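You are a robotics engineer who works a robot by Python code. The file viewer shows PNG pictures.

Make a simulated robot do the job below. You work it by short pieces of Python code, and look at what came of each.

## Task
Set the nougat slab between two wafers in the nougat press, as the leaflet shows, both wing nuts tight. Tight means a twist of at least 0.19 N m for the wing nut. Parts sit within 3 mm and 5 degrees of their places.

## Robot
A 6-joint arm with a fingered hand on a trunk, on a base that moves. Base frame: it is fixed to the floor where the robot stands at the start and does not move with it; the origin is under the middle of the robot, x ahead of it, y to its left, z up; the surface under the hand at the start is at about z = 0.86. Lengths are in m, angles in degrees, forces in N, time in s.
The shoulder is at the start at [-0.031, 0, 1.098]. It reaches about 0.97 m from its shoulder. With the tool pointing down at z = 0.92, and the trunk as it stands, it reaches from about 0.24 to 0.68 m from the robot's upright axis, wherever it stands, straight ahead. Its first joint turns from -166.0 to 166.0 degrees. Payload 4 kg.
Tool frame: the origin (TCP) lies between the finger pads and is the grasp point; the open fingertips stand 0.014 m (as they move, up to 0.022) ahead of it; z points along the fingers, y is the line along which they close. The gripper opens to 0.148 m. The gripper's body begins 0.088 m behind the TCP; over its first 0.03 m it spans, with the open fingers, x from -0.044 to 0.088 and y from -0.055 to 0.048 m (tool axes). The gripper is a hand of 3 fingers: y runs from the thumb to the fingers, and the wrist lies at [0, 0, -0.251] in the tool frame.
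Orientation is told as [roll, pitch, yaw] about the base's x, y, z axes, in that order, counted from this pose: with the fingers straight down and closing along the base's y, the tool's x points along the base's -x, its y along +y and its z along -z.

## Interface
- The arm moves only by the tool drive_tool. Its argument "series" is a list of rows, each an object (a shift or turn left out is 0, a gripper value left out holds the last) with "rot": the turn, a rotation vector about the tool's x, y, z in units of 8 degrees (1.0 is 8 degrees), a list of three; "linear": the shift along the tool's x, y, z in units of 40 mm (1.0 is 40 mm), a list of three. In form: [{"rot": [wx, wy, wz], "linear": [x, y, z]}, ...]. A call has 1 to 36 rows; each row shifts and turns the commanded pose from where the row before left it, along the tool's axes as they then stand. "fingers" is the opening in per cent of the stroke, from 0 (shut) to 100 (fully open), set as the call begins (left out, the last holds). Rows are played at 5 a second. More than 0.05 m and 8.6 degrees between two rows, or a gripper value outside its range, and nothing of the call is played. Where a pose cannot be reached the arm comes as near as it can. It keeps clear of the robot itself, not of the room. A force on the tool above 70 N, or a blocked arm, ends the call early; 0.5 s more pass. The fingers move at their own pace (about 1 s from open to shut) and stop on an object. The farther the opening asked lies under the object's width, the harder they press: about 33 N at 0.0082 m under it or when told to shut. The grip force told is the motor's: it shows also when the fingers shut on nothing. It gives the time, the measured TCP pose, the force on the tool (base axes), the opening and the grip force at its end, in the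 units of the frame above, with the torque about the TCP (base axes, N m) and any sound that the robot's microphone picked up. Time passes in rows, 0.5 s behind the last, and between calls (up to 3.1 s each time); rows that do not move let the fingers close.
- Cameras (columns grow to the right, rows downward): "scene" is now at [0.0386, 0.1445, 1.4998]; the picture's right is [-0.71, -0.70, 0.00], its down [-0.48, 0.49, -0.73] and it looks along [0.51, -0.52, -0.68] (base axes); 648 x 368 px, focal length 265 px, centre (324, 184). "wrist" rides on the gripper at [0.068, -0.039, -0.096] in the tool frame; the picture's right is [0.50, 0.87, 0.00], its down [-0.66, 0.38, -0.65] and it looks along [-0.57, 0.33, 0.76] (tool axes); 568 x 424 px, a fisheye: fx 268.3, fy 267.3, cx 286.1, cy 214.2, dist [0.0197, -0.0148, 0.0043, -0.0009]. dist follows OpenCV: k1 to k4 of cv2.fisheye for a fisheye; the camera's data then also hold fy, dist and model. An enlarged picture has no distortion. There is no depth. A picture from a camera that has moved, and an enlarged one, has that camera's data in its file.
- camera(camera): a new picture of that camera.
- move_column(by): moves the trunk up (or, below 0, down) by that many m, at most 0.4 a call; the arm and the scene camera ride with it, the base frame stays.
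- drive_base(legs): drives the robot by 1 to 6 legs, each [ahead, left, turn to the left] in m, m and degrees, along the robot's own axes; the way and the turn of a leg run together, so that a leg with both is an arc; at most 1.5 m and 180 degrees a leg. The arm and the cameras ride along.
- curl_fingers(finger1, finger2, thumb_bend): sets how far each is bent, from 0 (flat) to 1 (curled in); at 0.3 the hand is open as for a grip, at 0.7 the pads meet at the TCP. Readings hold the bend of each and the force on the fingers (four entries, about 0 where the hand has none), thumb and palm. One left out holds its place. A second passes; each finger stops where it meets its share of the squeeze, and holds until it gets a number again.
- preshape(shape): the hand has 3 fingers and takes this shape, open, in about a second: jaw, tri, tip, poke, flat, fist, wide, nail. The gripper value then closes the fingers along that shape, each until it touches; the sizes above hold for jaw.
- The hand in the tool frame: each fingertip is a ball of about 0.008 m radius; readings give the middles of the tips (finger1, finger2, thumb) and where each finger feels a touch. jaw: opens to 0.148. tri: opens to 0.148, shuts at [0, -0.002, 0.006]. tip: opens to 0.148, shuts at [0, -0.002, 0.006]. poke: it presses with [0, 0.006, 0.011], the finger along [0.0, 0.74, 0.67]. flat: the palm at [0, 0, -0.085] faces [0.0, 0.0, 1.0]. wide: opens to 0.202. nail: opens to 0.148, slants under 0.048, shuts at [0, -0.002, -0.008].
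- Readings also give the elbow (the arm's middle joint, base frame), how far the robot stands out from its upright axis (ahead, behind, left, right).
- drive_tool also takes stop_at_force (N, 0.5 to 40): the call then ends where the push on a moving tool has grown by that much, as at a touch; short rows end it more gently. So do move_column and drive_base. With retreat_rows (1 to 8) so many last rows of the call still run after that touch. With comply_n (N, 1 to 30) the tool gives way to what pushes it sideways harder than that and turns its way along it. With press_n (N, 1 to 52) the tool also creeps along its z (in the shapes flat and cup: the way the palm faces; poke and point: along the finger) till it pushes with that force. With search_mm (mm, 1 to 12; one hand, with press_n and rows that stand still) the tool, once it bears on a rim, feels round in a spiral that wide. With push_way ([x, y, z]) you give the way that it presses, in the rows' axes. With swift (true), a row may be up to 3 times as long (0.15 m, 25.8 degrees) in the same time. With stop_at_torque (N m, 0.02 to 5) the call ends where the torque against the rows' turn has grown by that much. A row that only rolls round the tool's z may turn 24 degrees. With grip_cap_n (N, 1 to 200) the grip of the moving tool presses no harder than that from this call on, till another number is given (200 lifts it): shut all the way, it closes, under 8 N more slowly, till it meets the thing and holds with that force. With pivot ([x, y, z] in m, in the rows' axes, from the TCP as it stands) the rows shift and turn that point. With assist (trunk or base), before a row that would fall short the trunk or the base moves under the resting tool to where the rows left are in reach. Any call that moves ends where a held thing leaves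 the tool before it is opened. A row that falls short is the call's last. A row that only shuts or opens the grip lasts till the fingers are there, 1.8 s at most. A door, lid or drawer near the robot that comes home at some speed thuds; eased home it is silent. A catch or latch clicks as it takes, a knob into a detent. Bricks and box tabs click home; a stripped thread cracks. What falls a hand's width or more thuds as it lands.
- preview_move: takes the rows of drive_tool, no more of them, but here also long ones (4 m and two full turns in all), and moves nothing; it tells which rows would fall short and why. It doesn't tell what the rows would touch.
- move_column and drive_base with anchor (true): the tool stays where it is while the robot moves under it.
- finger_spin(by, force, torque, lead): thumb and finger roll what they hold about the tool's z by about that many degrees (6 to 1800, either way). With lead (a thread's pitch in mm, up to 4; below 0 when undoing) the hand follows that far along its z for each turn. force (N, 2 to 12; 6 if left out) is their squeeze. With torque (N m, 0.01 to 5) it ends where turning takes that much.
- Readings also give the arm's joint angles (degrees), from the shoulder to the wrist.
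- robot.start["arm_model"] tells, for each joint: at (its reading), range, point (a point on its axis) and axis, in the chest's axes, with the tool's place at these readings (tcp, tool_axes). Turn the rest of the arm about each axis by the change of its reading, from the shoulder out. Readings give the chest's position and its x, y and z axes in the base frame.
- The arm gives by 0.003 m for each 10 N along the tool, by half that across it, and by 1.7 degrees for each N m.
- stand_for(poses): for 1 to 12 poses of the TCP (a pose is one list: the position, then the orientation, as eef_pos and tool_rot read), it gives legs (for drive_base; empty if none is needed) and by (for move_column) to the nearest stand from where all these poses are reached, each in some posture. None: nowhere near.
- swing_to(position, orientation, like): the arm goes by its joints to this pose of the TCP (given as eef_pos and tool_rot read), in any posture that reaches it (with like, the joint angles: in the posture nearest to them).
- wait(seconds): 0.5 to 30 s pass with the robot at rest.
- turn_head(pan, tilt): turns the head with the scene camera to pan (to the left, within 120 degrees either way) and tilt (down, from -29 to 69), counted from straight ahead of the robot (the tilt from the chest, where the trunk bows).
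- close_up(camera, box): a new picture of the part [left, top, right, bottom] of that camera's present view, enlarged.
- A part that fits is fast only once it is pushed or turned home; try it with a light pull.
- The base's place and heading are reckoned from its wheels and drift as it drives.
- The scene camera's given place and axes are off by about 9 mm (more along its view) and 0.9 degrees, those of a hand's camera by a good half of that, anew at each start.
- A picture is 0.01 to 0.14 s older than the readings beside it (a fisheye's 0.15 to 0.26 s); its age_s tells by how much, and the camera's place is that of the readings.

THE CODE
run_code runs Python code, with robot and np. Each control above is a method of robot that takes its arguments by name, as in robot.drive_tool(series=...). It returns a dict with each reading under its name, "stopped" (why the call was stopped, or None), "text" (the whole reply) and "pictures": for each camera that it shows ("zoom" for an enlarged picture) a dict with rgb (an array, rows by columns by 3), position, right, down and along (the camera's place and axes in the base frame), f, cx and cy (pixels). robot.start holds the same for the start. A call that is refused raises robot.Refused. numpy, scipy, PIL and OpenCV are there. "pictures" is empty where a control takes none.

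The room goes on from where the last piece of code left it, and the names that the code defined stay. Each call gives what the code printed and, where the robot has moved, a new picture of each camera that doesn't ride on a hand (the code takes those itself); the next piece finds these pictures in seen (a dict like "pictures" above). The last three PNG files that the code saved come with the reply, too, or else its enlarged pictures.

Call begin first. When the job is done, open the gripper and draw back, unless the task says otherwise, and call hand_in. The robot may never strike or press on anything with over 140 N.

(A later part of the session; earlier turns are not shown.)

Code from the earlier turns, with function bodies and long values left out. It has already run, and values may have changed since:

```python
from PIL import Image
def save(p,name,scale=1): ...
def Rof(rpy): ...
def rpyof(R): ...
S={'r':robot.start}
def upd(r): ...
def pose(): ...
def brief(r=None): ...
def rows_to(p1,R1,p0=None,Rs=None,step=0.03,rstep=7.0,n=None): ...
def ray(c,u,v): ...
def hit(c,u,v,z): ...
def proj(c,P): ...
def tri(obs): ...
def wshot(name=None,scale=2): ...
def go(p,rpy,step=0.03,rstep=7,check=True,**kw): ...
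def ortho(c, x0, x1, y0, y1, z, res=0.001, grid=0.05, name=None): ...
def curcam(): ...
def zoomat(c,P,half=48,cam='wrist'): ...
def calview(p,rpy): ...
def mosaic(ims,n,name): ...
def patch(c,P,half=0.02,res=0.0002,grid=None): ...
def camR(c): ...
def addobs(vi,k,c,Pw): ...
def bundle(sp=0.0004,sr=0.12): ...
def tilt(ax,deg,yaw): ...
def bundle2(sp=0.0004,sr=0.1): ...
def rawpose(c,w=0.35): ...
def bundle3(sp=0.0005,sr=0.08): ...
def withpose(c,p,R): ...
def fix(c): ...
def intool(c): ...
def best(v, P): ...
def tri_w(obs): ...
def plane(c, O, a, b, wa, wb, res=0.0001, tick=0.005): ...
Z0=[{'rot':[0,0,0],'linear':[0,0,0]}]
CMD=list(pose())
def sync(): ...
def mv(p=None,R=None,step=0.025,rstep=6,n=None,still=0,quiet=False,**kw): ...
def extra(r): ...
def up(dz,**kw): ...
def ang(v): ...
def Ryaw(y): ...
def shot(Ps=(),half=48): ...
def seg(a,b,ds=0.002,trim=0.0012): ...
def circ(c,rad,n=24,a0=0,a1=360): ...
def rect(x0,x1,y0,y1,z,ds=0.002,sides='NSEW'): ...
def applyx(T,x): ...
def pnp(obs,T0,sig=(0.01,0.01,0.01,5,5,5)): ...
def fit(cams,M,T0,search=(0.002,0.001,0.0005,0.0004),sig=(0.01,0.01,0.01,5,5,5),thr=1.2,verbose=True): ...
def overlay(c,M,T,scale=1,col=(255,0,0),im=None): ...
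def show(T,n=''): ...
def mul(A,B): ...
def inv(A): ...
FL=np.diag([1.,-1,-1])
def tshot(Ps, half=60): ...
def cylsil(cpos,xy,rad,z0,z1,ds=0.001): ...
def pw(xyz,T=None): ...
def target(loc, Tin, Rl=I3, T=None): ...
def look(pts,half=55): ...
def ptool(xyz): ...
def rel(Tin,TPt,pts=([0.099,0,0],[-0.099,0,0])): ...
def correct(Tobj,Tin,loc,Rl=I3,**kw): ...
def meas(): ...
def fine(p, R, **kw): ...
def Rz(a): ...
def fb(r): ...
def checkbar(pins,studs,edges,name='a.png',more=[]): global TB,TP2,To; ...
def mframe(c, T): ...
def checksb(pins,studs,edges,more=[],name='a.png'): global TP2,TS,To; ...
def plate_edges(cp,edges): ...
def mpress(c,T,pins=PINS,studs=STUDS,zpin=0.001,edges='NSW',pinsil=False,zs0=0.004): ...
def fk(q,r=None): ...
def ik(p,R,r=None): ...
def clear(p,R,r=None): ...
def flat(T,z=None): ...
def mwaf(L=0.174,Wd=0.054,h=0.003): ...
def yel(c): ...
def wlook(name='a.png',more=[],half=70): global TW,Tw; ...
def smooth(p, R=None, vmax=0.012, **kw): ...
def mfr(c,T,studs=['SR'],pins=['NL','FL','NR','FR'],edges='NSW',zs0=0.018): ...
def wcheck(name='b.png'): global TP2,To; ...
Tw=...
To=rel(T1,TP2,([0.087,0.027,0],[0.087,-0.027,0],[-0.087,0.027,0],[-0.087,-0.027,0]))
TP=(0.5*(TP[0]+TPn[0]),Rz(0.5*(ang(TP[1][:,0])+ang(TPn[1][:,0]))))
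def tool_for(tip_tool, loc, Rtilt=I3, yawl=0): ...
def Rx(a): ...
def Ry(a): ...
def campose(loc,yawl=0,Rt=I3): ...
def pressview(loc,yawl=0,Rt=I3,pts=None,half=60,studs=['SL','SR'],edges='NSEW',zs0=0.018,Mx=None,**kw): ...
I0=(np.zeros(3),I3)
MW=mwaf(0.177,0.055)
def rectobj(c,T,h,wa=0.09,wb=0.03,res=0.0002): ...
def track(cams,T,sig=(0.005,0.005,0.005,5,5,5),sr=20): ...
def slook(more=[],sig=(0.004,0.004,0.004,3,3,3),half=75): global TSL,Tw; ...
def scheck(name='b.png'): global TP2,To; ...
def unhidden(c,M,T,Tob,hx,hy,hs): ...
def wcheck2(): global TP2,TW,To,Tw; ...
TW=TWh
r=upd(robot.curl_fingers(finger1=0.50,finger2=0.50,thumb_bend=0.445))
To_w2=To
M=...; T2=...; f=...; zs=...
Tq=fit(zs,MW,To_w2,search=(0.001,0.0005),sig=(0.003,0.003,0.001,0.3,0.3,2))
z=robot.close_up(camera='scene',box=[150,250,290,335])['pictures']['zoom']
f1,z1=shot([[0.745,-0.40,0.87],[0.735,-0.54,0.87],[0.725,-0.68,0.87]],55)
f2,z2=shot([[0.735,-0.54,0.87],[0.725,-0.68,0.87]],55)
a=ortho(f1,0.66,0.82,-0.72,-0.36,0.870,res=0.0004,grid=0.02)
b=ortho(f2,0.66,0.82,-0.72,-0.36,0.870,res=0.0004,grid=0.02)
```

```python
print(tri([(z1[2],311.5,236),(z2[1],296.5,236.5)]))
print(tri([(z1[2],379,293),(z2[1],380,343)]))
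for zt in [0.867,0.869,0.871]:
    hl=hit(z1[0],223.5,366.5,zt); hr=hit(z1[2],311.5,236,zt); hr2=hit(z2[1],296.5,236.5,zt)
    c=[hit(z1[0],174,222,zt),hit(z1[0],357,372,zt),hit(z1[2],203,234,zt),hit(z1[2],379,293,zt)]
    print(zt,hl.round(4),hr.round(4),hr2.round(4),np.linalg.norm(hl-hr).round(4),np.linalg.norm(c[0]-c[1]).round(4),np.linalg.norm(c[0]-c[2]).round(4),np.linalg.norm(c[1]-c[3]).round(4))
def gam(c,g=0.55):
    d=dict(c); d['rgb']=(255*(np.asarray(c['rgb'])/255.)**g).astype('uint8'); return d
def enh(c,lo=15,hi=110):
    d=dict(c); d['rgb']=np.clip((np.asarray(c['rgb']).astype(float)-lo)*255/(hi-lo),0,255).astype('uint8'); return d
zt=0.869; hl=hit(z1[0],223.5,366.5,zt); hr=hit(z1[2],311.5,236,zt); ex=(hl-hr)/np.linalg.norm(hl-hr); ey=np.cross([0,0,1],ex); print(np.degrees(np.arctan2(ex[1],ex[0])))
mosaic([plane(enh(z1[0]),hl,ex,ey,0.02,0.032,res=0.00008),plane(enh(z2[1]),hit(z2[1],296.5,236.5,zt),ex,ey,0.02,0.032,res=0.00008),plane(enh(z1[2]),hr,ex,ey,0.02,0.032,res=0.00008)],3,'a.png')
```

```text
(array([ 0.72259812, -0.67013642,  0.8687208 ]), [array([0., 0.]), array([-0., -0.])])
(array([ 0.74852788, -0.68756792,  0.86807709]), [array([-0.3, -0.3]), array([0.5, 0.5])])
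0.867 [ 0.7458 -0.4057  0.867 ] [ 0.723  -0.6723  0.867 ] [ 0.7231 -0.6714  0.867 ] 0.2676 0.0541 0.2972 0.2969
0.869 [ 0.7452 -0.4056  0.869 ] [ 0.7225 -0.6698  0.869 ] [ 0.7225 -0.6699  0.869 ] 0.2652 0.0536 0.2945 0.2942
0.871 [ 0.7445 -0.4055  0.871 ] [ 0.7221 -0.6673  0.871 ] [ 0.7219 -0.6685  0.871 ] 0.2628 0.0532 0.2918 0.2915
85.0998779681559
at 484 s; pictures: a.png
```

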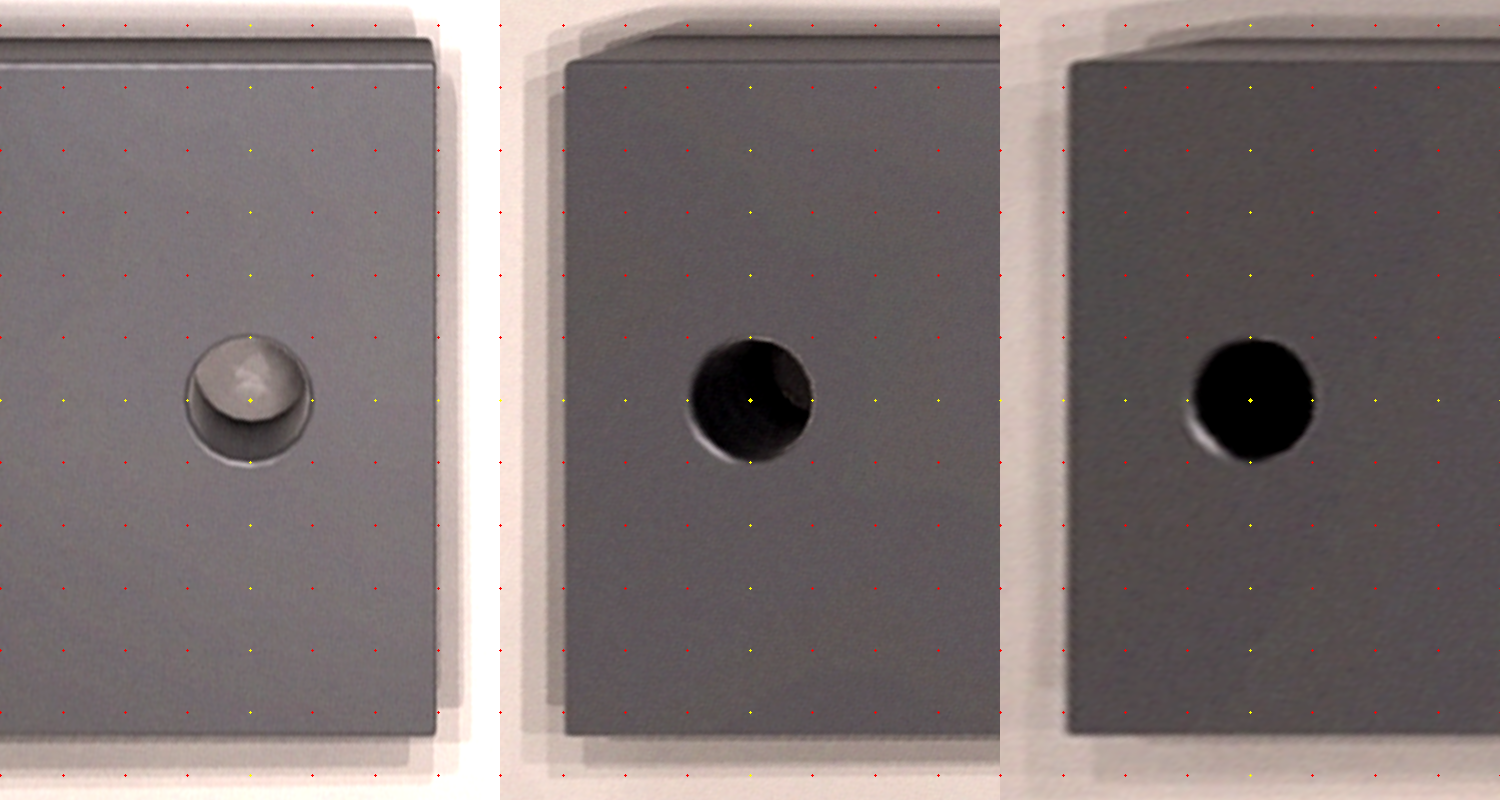

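```python
HP=0.008
def mplate(c,T):
    cp=T[1].T@(c['position']-T[0]); out=[rect(-0.1468,0.1468,-0.0268,0.0268,HP-0.0002,0.002,sides='SEW'),circ([0.132,0,HP],0.0049,30),circ([-0.132,0,HP],0.0049,30)]
    out.append(seg([-0.1468,0.0268,0.0003],[0.1468,0.0268,0.0003]) if cp[1]>0.027 else seg([-0.1468,0.0268,HP-0.0002],[0.1468,0.0268,HP-0.0002]))
    return np.vstack(out)
TD=(np.r_[((hl+hr)/2)[:2],0.8612],Rz(85.1))
M=mplate(f1,TD)
TD=fit([gam(z) for z in z1],M,TD,search=(0.001,0.0006,0.0004),sig=(0.003,0.003,0.002,0.5,0.5,1)); show(TD)
mosaic([overlay(gam(z),M,TD) for z in z1],3,'b.png')
for c,u,v in [(z1[0],370,560),(z1[0],567,333),(z1[1],407,567),(z1[1],567,385),(z1[2],374,487),(z1[2],1,392)]: print(hit(c,u,v,0.8612).round(4))
robot.drive_tool(series=Z0,grip_cap_n=25)
r=upd(robot.curl_fingers(finger1=0.48,finger2=0.48,thumb_bend=0.47)); fb(r)
Rg=Ryaw(85.1-180) if False else Rof([0,0,rpyof(TD[1]@FL)[2]])
print(rpyof(Rg))
pg=pw([0,-0.011,0],TD); print(pg)
mv([pg[0],pg[1],0.915],Rg,still=3)
def plook(name='a.png',more=[],half=70,search=(0.002,0.001,0.0005),sig=(0.004,0.004,0.003,2,1.5,2)):
    global TK,Tw
    t,zs,Tw=look([pw(q,TK) for q in [[0.075,-0.012,HP],[0.035,0.02,HP],[-0.125,0,HP]]]+more,half)
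    M=mplate(t,TK)
    TK=fit([gam(c) for c in zs[:3]+[t]],M,TK,search=search,sig=sig,thr=3); show((TK[0],TK[1]@FL))
    Image.fromarray(overlay(gam(t,0.8),M,TK,2)).save(name); mosaic([overlay(gam(z,0.7),M,TK) for z in zs],3,'b.png'); return t,zs
TK=mul(inv(pose()),TD); t,zs=plook()
```

```text
fit n 430 of 458 median res 0.54 inl 0.94 dx mm [-1.17  0.76  3.64] deg [ 1.   -0.81  0.25]
 [ 732.68 -536.92  864.84] [-0.73 -1.06 85.36]
[ 0.8116 -0.4265  0.8612]
[ 0.8147 -0.3661  0.8612]
[ 0.8006 -0.6112  0.8612]
[ 0.8048 -0.5425  0.8612]
[ 0.7885 -0.8076  0.8612]
[ 0.6562 -0.8012  0.8612]
[0.48, 0.48, 0.47] [[0.0416, 0.0241, 0.0059], [-0.0418, 0.0234, 0.0058], [-0.0005, -0.0512, 0.0063]] [0.0, 0.0, 0.0, 0.1, 0.0, 0.0] None
[  0.           0.         -94.64245097]
[ 0.74364585 -0.53780803  0.86497503]
t 487.1 pos [0.7467, -0.5366, 0.9123] rot [-0.1, 0.2, -94.3] F [0.0, -0.4, -1.1] T [0.0, 0.03, -0.01] w 0.0711 ff 0.0 stop None
   err [ 3.1  1.2 -2.7] [0.21 0.08 0.34] {'mean force': [0.32, -0.21, -0.04]}
fit n 586 of 458 median res 0.32 inl 0.91 dx mm [-0.02  0.99  3.02] deg [ 0.75 -0.86  0.19]
 [ -1.56 -12.88  50.51] [-0.08  0.    0.53]
at 487 s; pictures: scene, a.png, b.png
```

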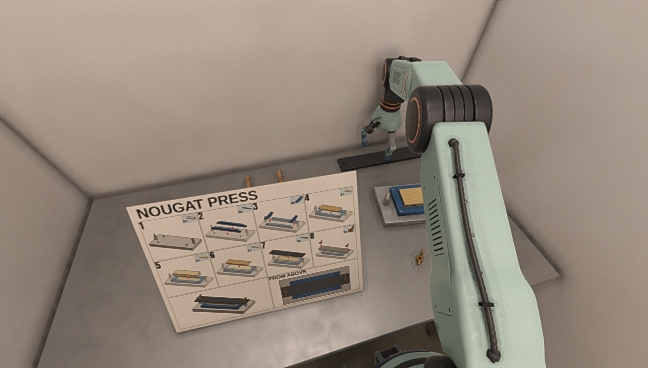

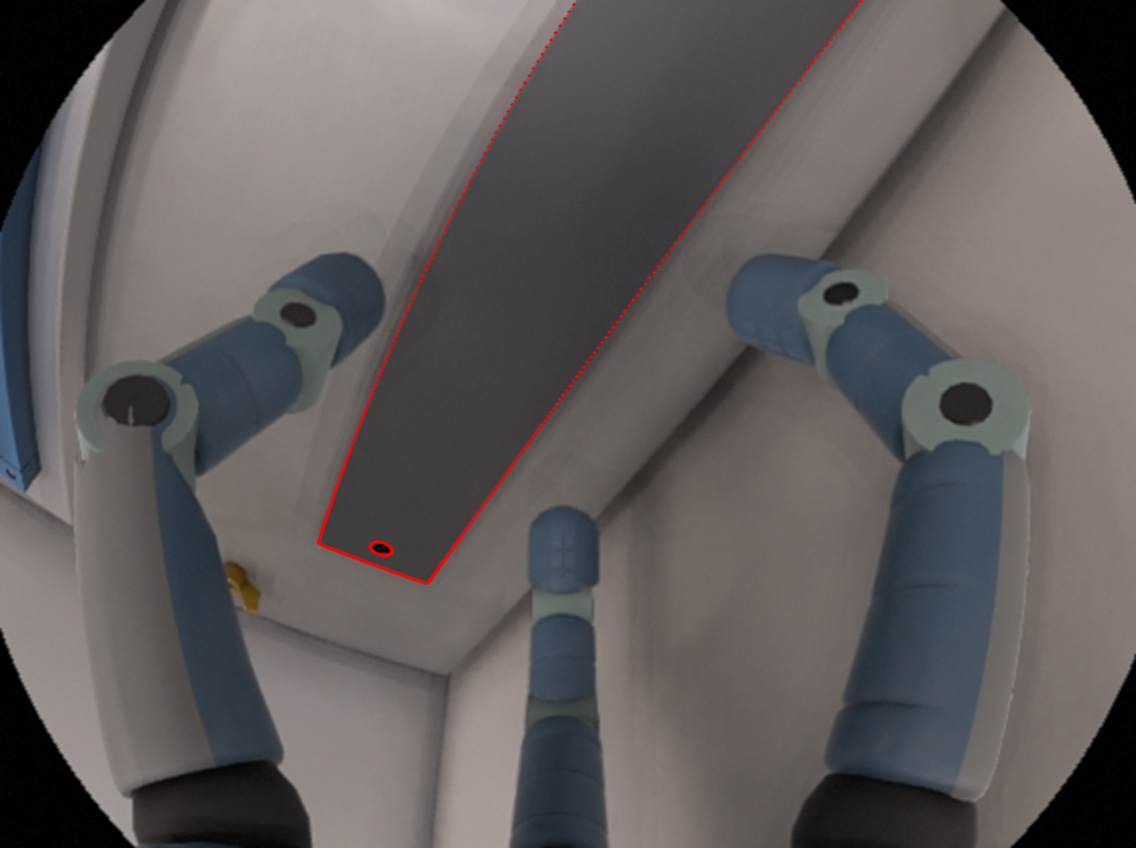

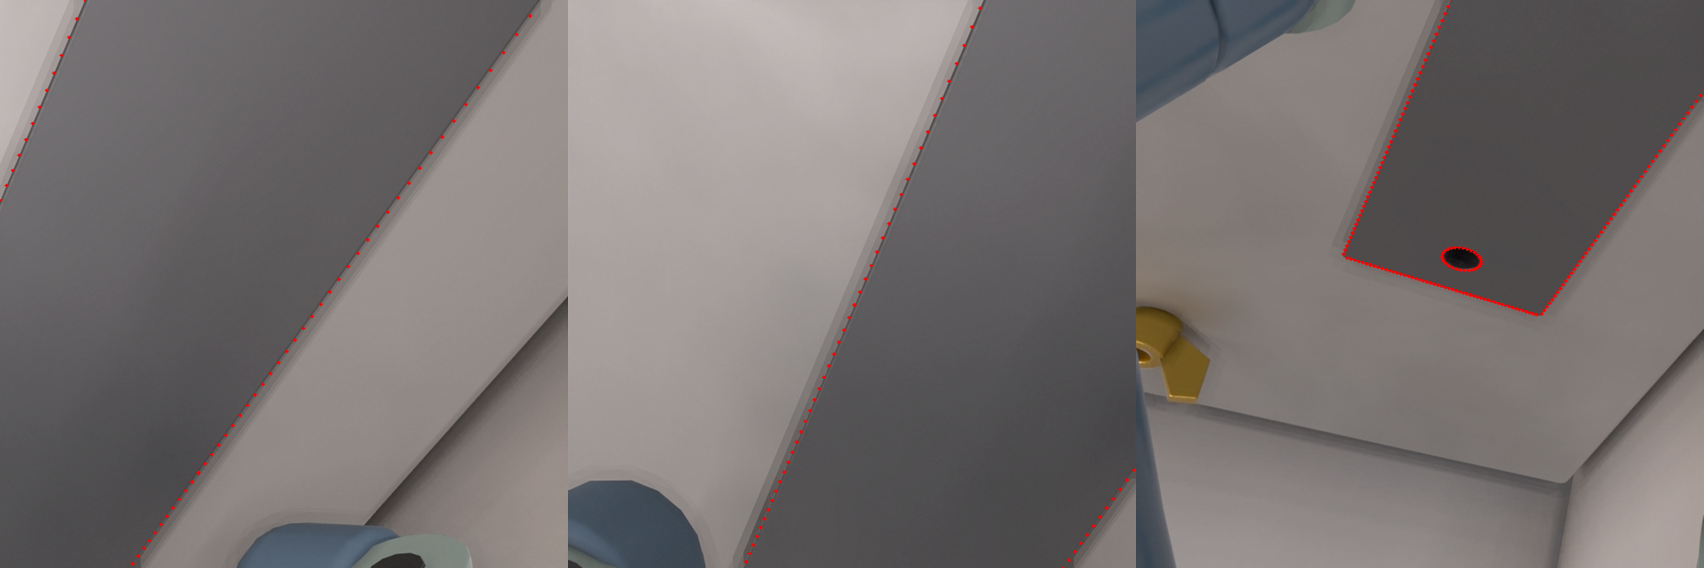

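```python
def relmove(Tin,Tdes,**kw):
    # move the tool so that a fixed object now at Tin (tool frame) comes to Tdes
    Tn=mul(mul(CMD,Tin),inv(Tdes)); return mv(Tn[0],Tn[1],**kw)
TK0=(TK[0],Rz(0.4)@FL)
relmove(TK0,(np.array([0,-0.012,0.021]),FL),step=0.008,still=3)
TK=(np.array([0,-0.012,0.021]),FL.copy()); t,zs=plook(search=(0.003,0.0015,0.0006),sig=(0.004,0.004,0.002,0.5,0.5,2)); fb(S['r'])
```

```text
t 488.6 pos [0.7468, -0.5382, 0.8834] rot [-0.1, 0.2, -94.8] F [-0.8, 0.0, -0.3] T [0.01, -0.01, 0.0] w 0.0711 ff 0.0 stop None
   err [ 4.2  1.2 -2.1] [0.21 0.08 0.24] {'mean force': [0.25, -0.03, -0.36]}
fit n 563 of 458 median res 0.29 inl 0.93 dx mm [-1.73  0.42  1.36] deg [-0.09 -0.09  0.03]
 [ -1.73 -11.58  22.36] [-0.09 -0.09  0.03]
[0.48, 0.48, 0.47] [[0.0416, 0.0241, 0.0059], [-0.0421, 0.025, 0.0062], [-0.0005, -0.0512, 0.0063]] [0.1, 0.0, 0.0, 0.0, 0.0, 0.0] None
at 489 s; pictures: scene, a.png, b.png
```

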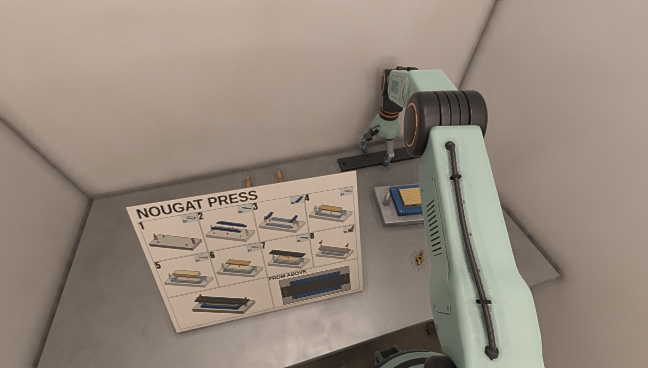

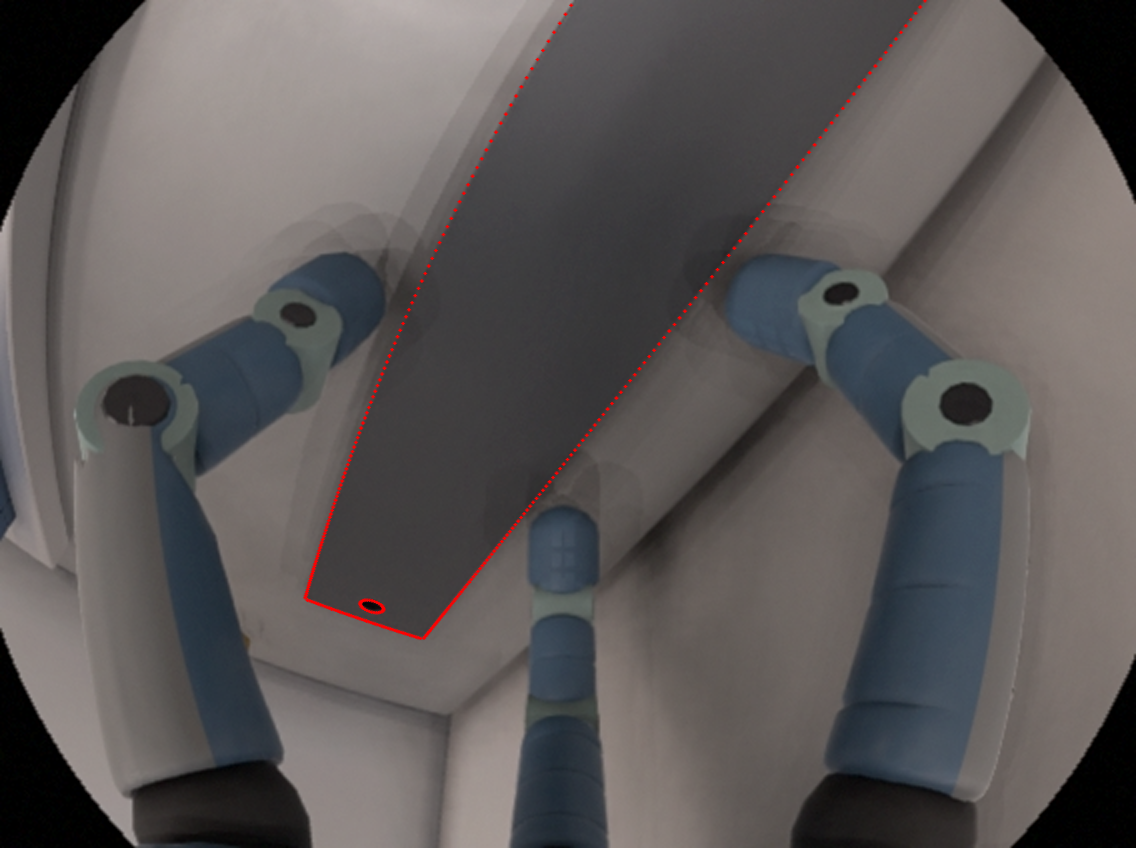

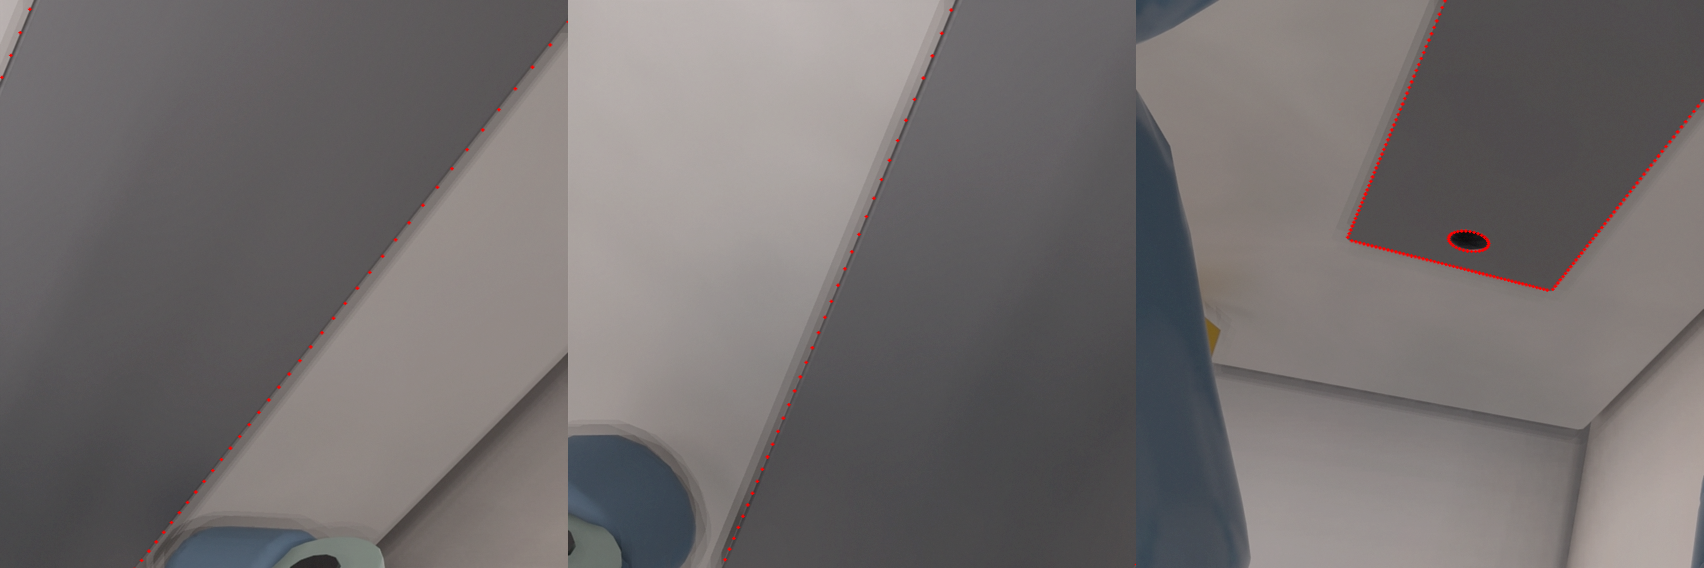

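```python
relmove((TK[0],FL),(np.array([0,-0.0125,0.0165]),FL),step=0.002,still=3)
for k in range(6):
    r=up(-0.0008,still=3,quiet=True); print(r['eef_pos'],r['mean force'],r['finger forces'],r.get('touch'))
    if r['mean force'][2]>0.9: break
TK=(np.array([0,-0.0125,0.0145]),FL.copy()); t,zs=plook(search=(0.003,0.0015,0.0006),sig=(0.004,0.004,0.002,0.5,0.5,2)); fb(S['r'])
```

```text
t 490.1 pos [0.7465, -0.5397, 0.8785] rot [-0.1, 0.2, -94.8] F [1.1, -0.5, -0.1] T [0.01, -0.01, 0.0] w 0.0711 ff 0.0 stop None
   err [ 3.1  1.5 -1.1] [0.21 0.08 0.24] {'mean force': [0.27, -0.09, -0.08]}
[0.7461, -0.539, 0.8782] [-0.02, -0.24, -0.32] [0.1, 0.0, 0.0, 0.0, 0.1, 0.0] None
[0.7458, -0.5405, 0.8769] [-0.16, 0.16, -0.03] [0.0, 0.0, 0.0, 0.0, 0.1, 0.1] None
[0.7458, -0.5405, 0.8769] [-0.33, 0.14, -0.25] [0.1, 0.0, 0.0, 0.0, 0.0, 0.0] None
[0.7457, -0.5396, 0.8757] [0.25, 0.27, 0.17] [0.0, 0.0, 0.0, 0.0, 0.1, 0.0] None
[0.7453, -0.5401, 0.8766] [0.0, 0.05, 1.56] [0.0, 1.7, 0.1, 0.1, 0.0, 0.0] [None, [-0.0437, 0.0239, 0.0151], None]
fit n 544 of 458 median res 0.29 inl 0.92 dx mm [ 1.45  0.15 -1.42] deg [-0.03  0.02  0.02]
 [  1.45 -12.35  13.08] [-0.03  0.02  0.02]
[0.48, 0.48, 0.47] [[0.0416, 0.0241, 0.0059], [-0.0425, 0.0245, 0.0053], [-0.0005, -0.0512, 0.0063]] [0.0, 1.7, 0.1, 0.1, 0.0, 0.0] [None, [-0.0437, 0.0239, 0.0151], None]
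at 495 s; pictures: scene, a.png, b.png
```

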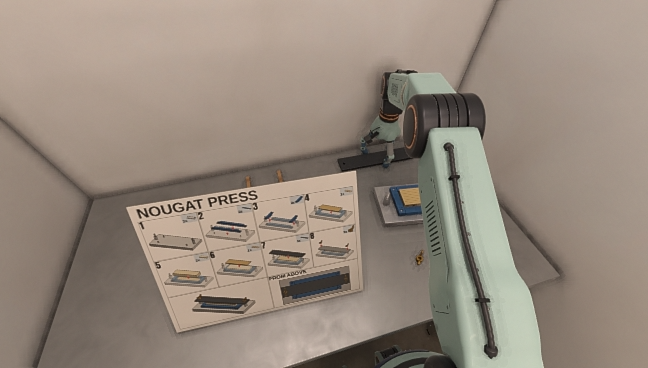

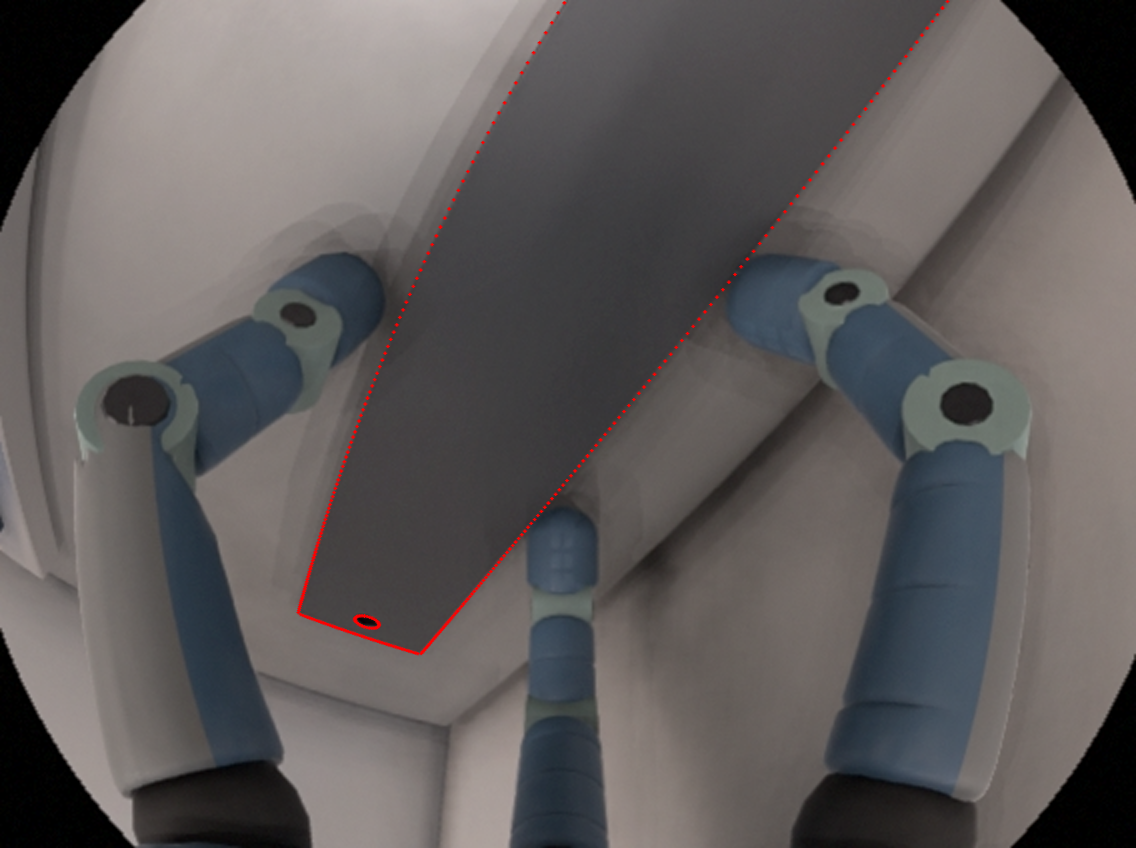

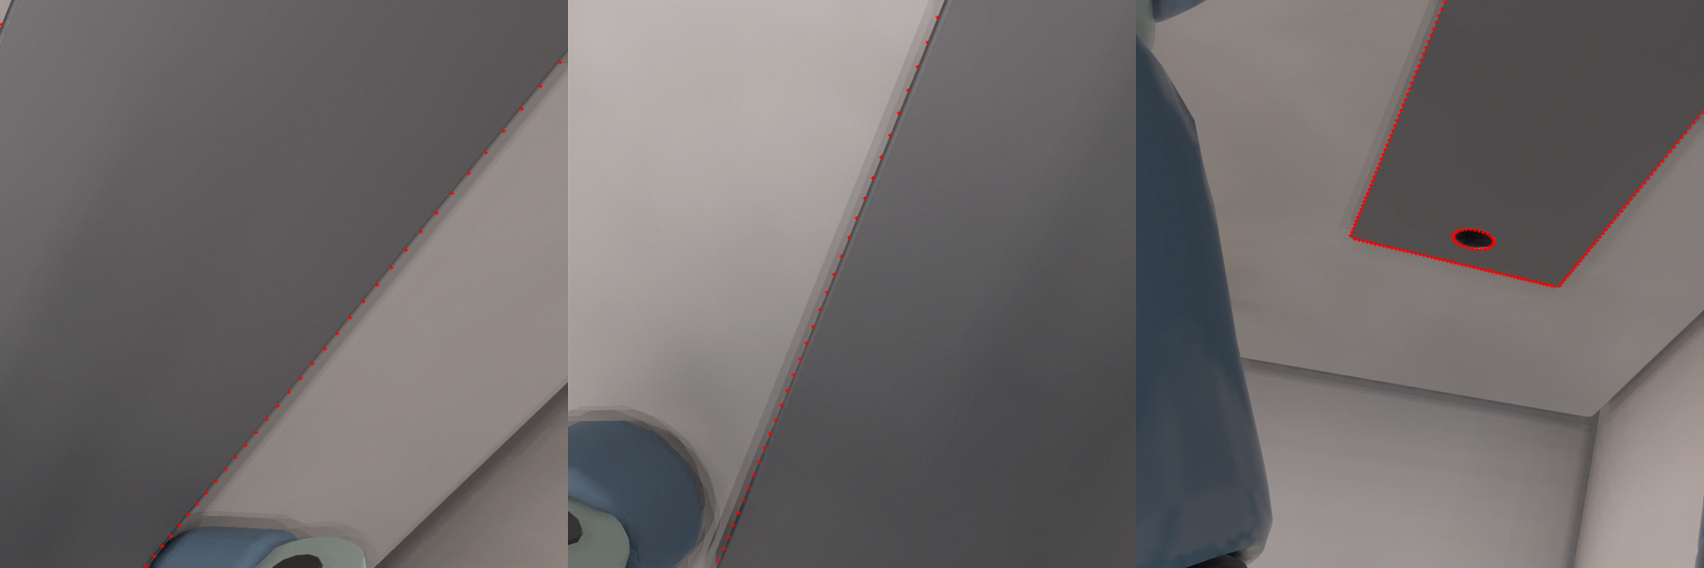

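```python
r=up(0.0006,still=3); fb(r)
for bf,bt in [(0.495,0.48),(0.51,0.492),(0.52,0.502)]:
    r=upd(robot.curl_fingers(finger1=bf,finger2=bf,thumb_bend=bt)); fb(r); print('   ',r['eef_pos'],r['ft_force'])
t,zs=plook(search=(0.003,0.0015,0.0006),sig=(0.004,0.004,0.002,1,0.5,2))
```

```text
t 496.1 pos [0.7453, -0.54, 0.8763] rot [0.0, 0.2, -94.8] F [-0.4, 0.2, 1.0] T [-0.06, -0.02, -0.04] w 0.0709 ff 0.7 stop None
   err [1.9 1.2 0.1] [ 0.2  -0.02  0.24] {'mean force': [0.08, 0.03, 0.67], 'touch': [None, [-0.043, 0.0252, 0.0156], None]}
[0.48, 0.48, 0.47] [[0.0418, 0.0245, 0.0067], [-0.0425, 0.0245, 0.0053], [-0.0005, -0.0512, 0.0063]] [0.0, 1.0, 0.0, 0.1, 0.0, 0.1] [None, [-0.043, 0.0252, 0.0156], None]
[0.49, 0.46, 0.48] [[0.041, 0.0237, 0.006], [-0.0447, 0.0273, 0.0054], [0.0, -0.0498, 0.0058]] [0.3, 0.0, 0.0, 0.0, 0.0, 0.0] [[0.0407, 0.0273, 0.0149], None, None]
    [0.7453, -0.5404, 0.8752] [-0.2, -0.6, 0.1]
[0.51, 0.48, 0.48] [[0.0368, 0.0223, 0.0052], [-0.043, 0.021, 0.0057], [0.0, -0.0458, 0.0051]] [1.1, 0.4, 0.0, 0.0, 1.5, 0.1] [[0.0373, 0.0196, 0.0131], [-0.0429, 0.0142, 0.0051], [-0.0002, -0.0395, 0.0046]]
    [0.745, -0.5403, 0.8751] [-1.6, 1.1, 0.1]
[0.51, 0.51, 0.51] [[0.0368, 0.0223, 0.0052], [-0.0364, 0.0206, 0.0064], [0.0003, -0.0468, 0.0076]] [0.5, 1.2, 0.1, 0.1, 1.6, 0.0] [[0.037, 0.0137, 0.0065], [-0.0377, 0.017, 0.0102], [0.001, -0.0398, 0.0072]]
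    [0.7452, -0.5406, 0.8757] [-0.7, 0.2, 1.2]
fit n 535 of 458 median res 0.28 inl 0.93 dx mm [-0.78 -0.24 -0.85] deg [ 0.04 -0.08  0.1 ]
 [  0.67 -12.59  12.22] [ 0.01 -0.06  0.12]
at 500 s; pictures: scene, a.png, b.png
```

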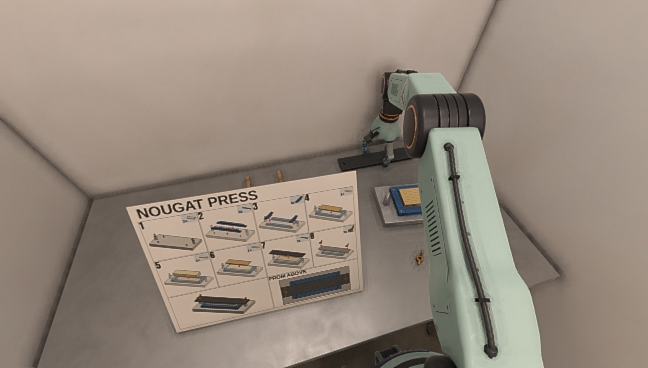

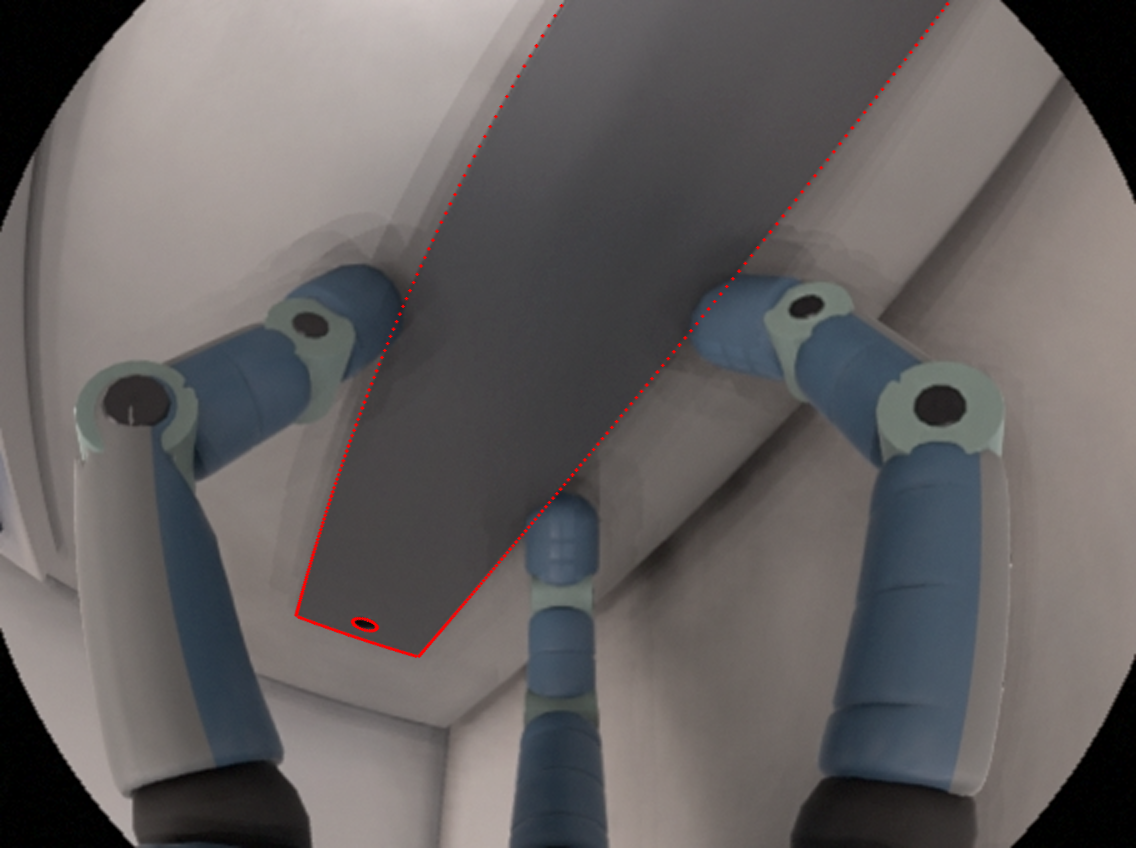

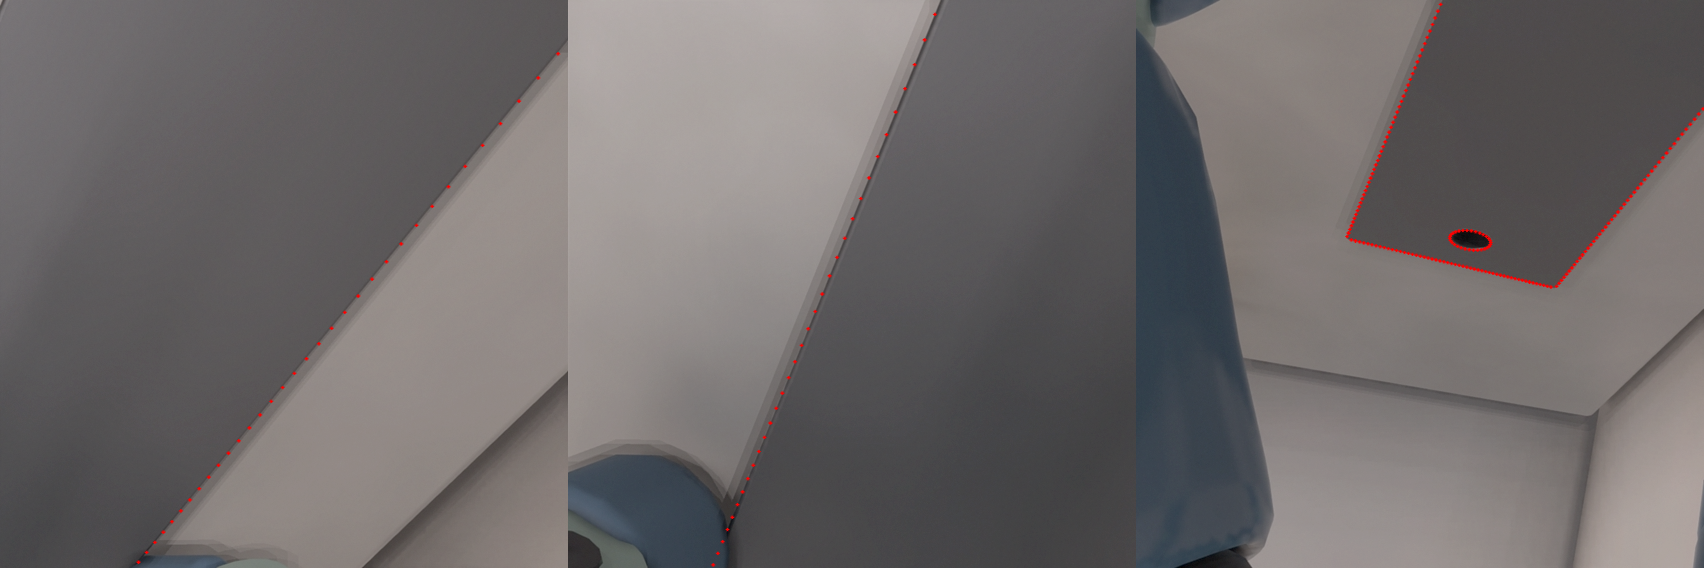

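```python
for bt in [0.512,0.52,0.528,0.536,0.544,0.552,0.56]:
    r=upd(robot.curl_fingers(thumb_bend=bt)); fb(r); print('   ',r['eef_pos'],r['ft_force'])
    if r['finger forces'][4]>11: break
t,zs=plook(search=(0.004,0.002,0.0006),sig=(0.004,0.004,0.002,2,0.5,2))
```

```text
[0.55, 0.53, 0.45] [[0.0299, 0.0218, 0.0037], [-0.0337, 0.0204, 0.0043], [0.0004, -0.045, 0.0015]] [3.8, 2.4, 0.0, 0.1, 6.5, 0.0] [[0.0304, 0.0148, 0.0038], [-0.034, 0.014, 0.0052], [-0.0001, -0.0387, 0.0026]]
    [0.745, -0.5403, 0.8751] [-0.4, -0.1, -0.7]
[0.48, 0.51, 0.55] [[0.0442, 0.0211, 0.0057], [-0.0381, 0.0198, 0.007], [-0.0001, -0.0452, 0.0087]] [2.3, 1.2, 0.0, 0.0, 5.0, 0.0] [[0.0438, 0.0155, 0.0097], [-0.0374, 0.0138, 0.0088], [0.0, -0.0398, 0.0091]]
    [0.7445, -0.5397, 0.8787] [-1.3, 0.9, 3.1]
[0.53, 0.52, 0.51] [[0.036, 0.0171, 0.0057], [-0.0366, 0.021, 0.0062], [0.0006, -0.0529, 0.0087]] [1.1, 0.0, 0.0, 0.0, 1.7, 0.0] [[0.0359, 0.0101, 0.0077], None, [-0.0016, -0.0552, 0.0159]]
    [0.7458, -0.5401, 0.8765] [1.2, 0.6, 2.9]
[0.51, 0.5, 0.53] [[0.0357, 0.0264, 0.0047], [-0.0359, 0.027, 0.0056], [0.0005, -0.0388, 0.0049]] [8.7, 9.6, 0.0, 0.0, 18.5, 0.0] [[0.036, 0.0212, 0.006], [-0.0361, 0.0219, 0.0062], [0.0003, -0.0323, 0.0058]]
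    [0.7456, -0.5399, 0.8762] [-0.9, 0.3, 0.5]
fit n 255 of 458 median res 0.6 inl 0.83 dx mm [10.95  1.06 -5.64] deg [ 3.22 -0.3  -0.64]
 [ 11.62 -11.52   6.58] [ 3.23 -0.35 -0.54]
at 505 s; pictures: scene, a.png, b.png
```

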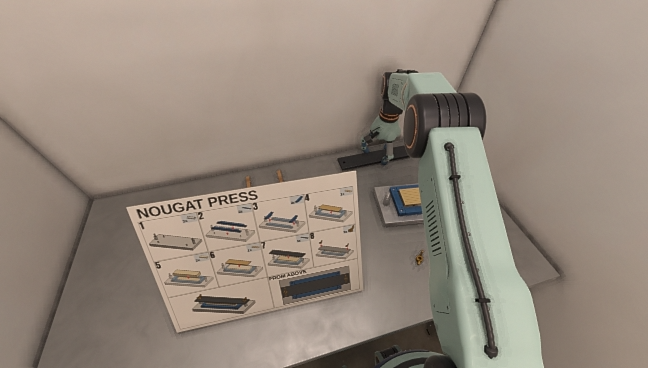

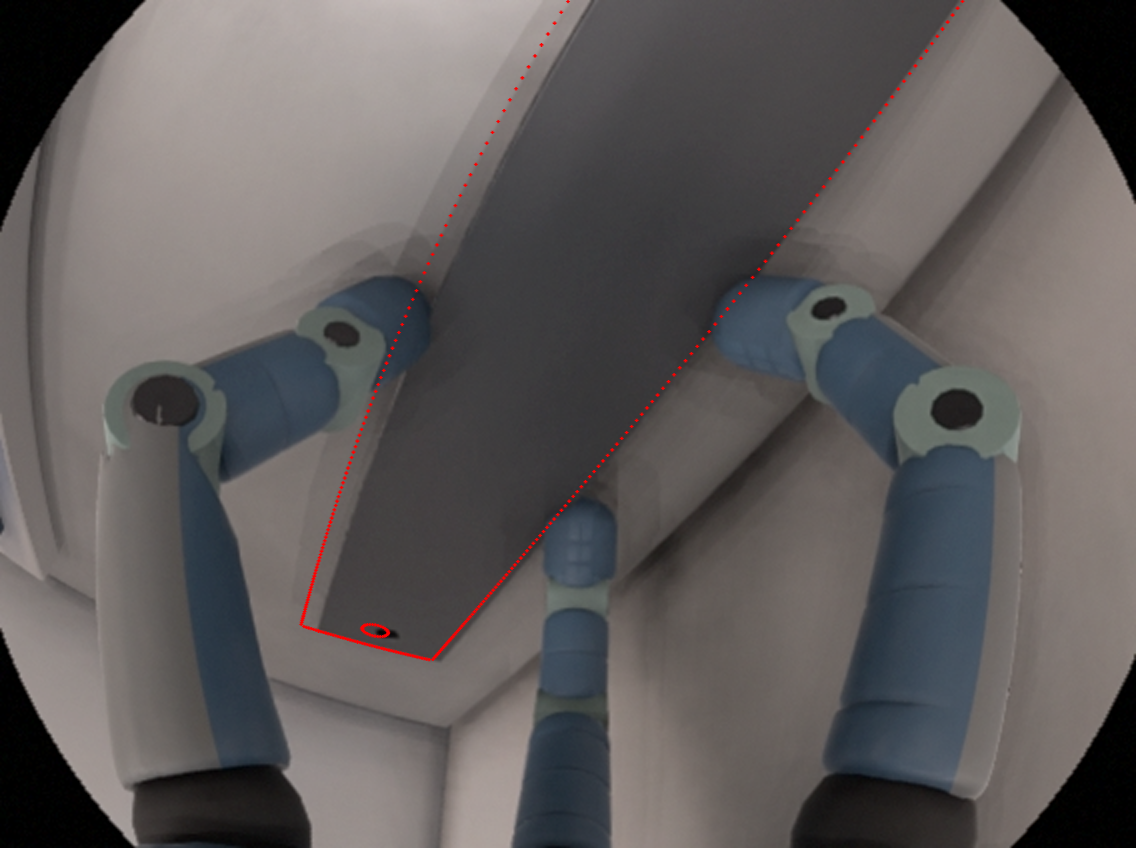

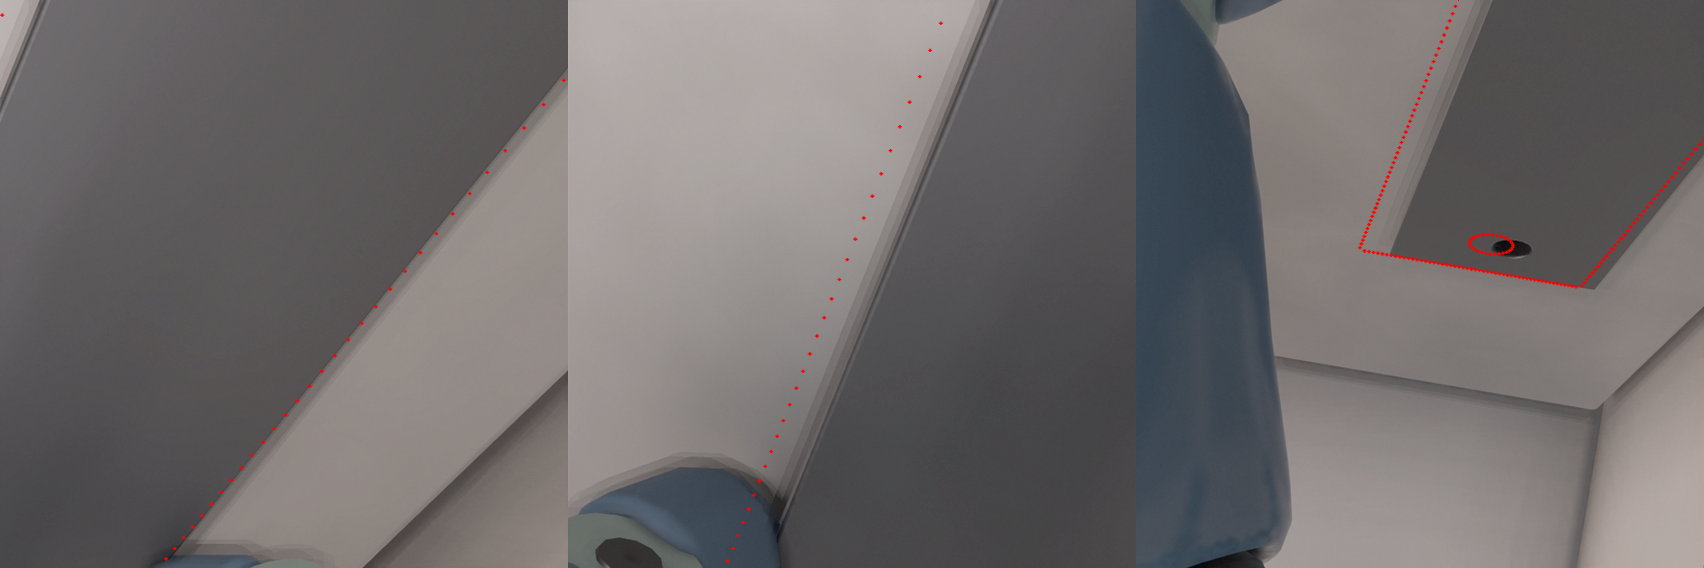

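```python
TK=(np.array([0.0,-0.0055,0.012]),FL.copy())
t,zs=plook(search=(0.003,0.0015,0.0006),sig=(0.004,0.004,0.002,2,0.5,2))
r=up(0.006,step=0.002,still=4); fb(r)
t,zs=plook(search=(0.003,0.0015,0.0006),sig=(0.004,0.004,0.002,2,1,2))
r=upd(robot.wait(seconds=4)); fb(r); brief(r); print(r['text'][-600:])
t,zs=plook(search=(0.003,0.0015,0.0006),sig=(0.004,0.004,0.002,2,1,2))
```

```text
fit n 528 of 458 median res 0.42 inl 0.91 dx mm [-1.85 -1.37  0.43] deg [ 2.85 -0.22 -1.58]
 [-1.85 -6.87 12.43] [ 2.85 -0.18 -1.59]
t 507.0 pos [0.7451, -0.5394, 0.8821] rot [0.2, 0.3, -94.7] F [-0.2, 0.9, 1.1] T [-0.06, -0.13, 0.03] w 0.0567 ff 17.8 stop None
   err [ 1.7  1.8 -0.1] [ 0.28 -0.22  0.34] {'mean force': [0.32, 1.69, 0.61], 'touch': [[0.0378, 0.0228, 0.0137], [-0.038, 0.0222, 0.0144], [0.0, -0.031, 0.0056]]}
[0.5, 0.5, 0.54] [[0.0357, 0.0264, 0.0047], [-0.037, 0.0258, 0.0058], [-0.0002, -0.0355, 0.0048]] [7.9, 10.9, 0.0, 0.0, 16.2, 0.0] [[0.0378, 0.0228, 0.0137], [-0.038, 0.0222, 0.0144], [0.0, -0.031, 0.0056]]
fit n 349 of 458 median res 0.62 inl 0.76 dx mm [-18.56   2.29   5.36] deg [0.5  1.78 0.99]
 [-20.41  -4.57  17.79] [ 3.32  1.61 -0.59]
[0.5, 0.5, 0.54] [[0.0357, 0.0264, 0.0047], [-0.037, 0.0258, 0.0058], [-0.0002, -0.0355, 0.0048]] [8.0, 11.0, 0.0, 0.0, 16.1, 0.1] [[0.0381, 0.0226, 0.014], [-0.0378, 0.0216, 0.014], [-0.0004, -0.0305, 0.0058]]
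t 511.0 pos [0.7451, -0.5394, 0.8821] rot [0.2, 0.3, -94.7] F [-0.1, 1.5, 0.4] T [-0.08, -0.17, 0.05] w 0.0567 ff 17.9 stop None
 forces: [8.0, 11.0, 0.0, 0.0, 16.1, 0.1]
fingertips: [[0.0357, 0.0264, 0.0047], [-0.037, 0.0258, 0.0058], [-0.0002, -0.0355, 0.0048]]
touch: [[0.0381, 0.0226, 0.014], [-0.0378, 0.0216, 0.014], [-0.0004, -0.0305, 0.0058]]
joint angles: [20.7, 56.9, 0.0, 51.6, 3.3, 64.1, -16.9]
elbow: [0.4387, -0.4222, 1.249]
trunk travel left (down, up): [-0.272, 0.045]
robot x, y, heading: [0.1318, -0.3101, 0.0]
stands out: [0.667, 0.281, 0.355, 0.31]
chest position: [0.0758, -0.3072, 1.1243]
chest axes: [[0.9906, 0.0059, -0.1368], [-0.006, 1.0, -0.0002], [0.1367, 0.001, 0.9906]]
head pan, tilt: [-19.9, 50.0]
fit n 448 of 458 median res 0.51 inl 0.83 dx mm [11.72  0.07 -1.89] deg [ 5.67 -0.53  0.14]
 [-8.68 -4.5  15.91] [ 9.    1.12 -0.32]
at 511 s; pictures: scene, a.png, b.png
```

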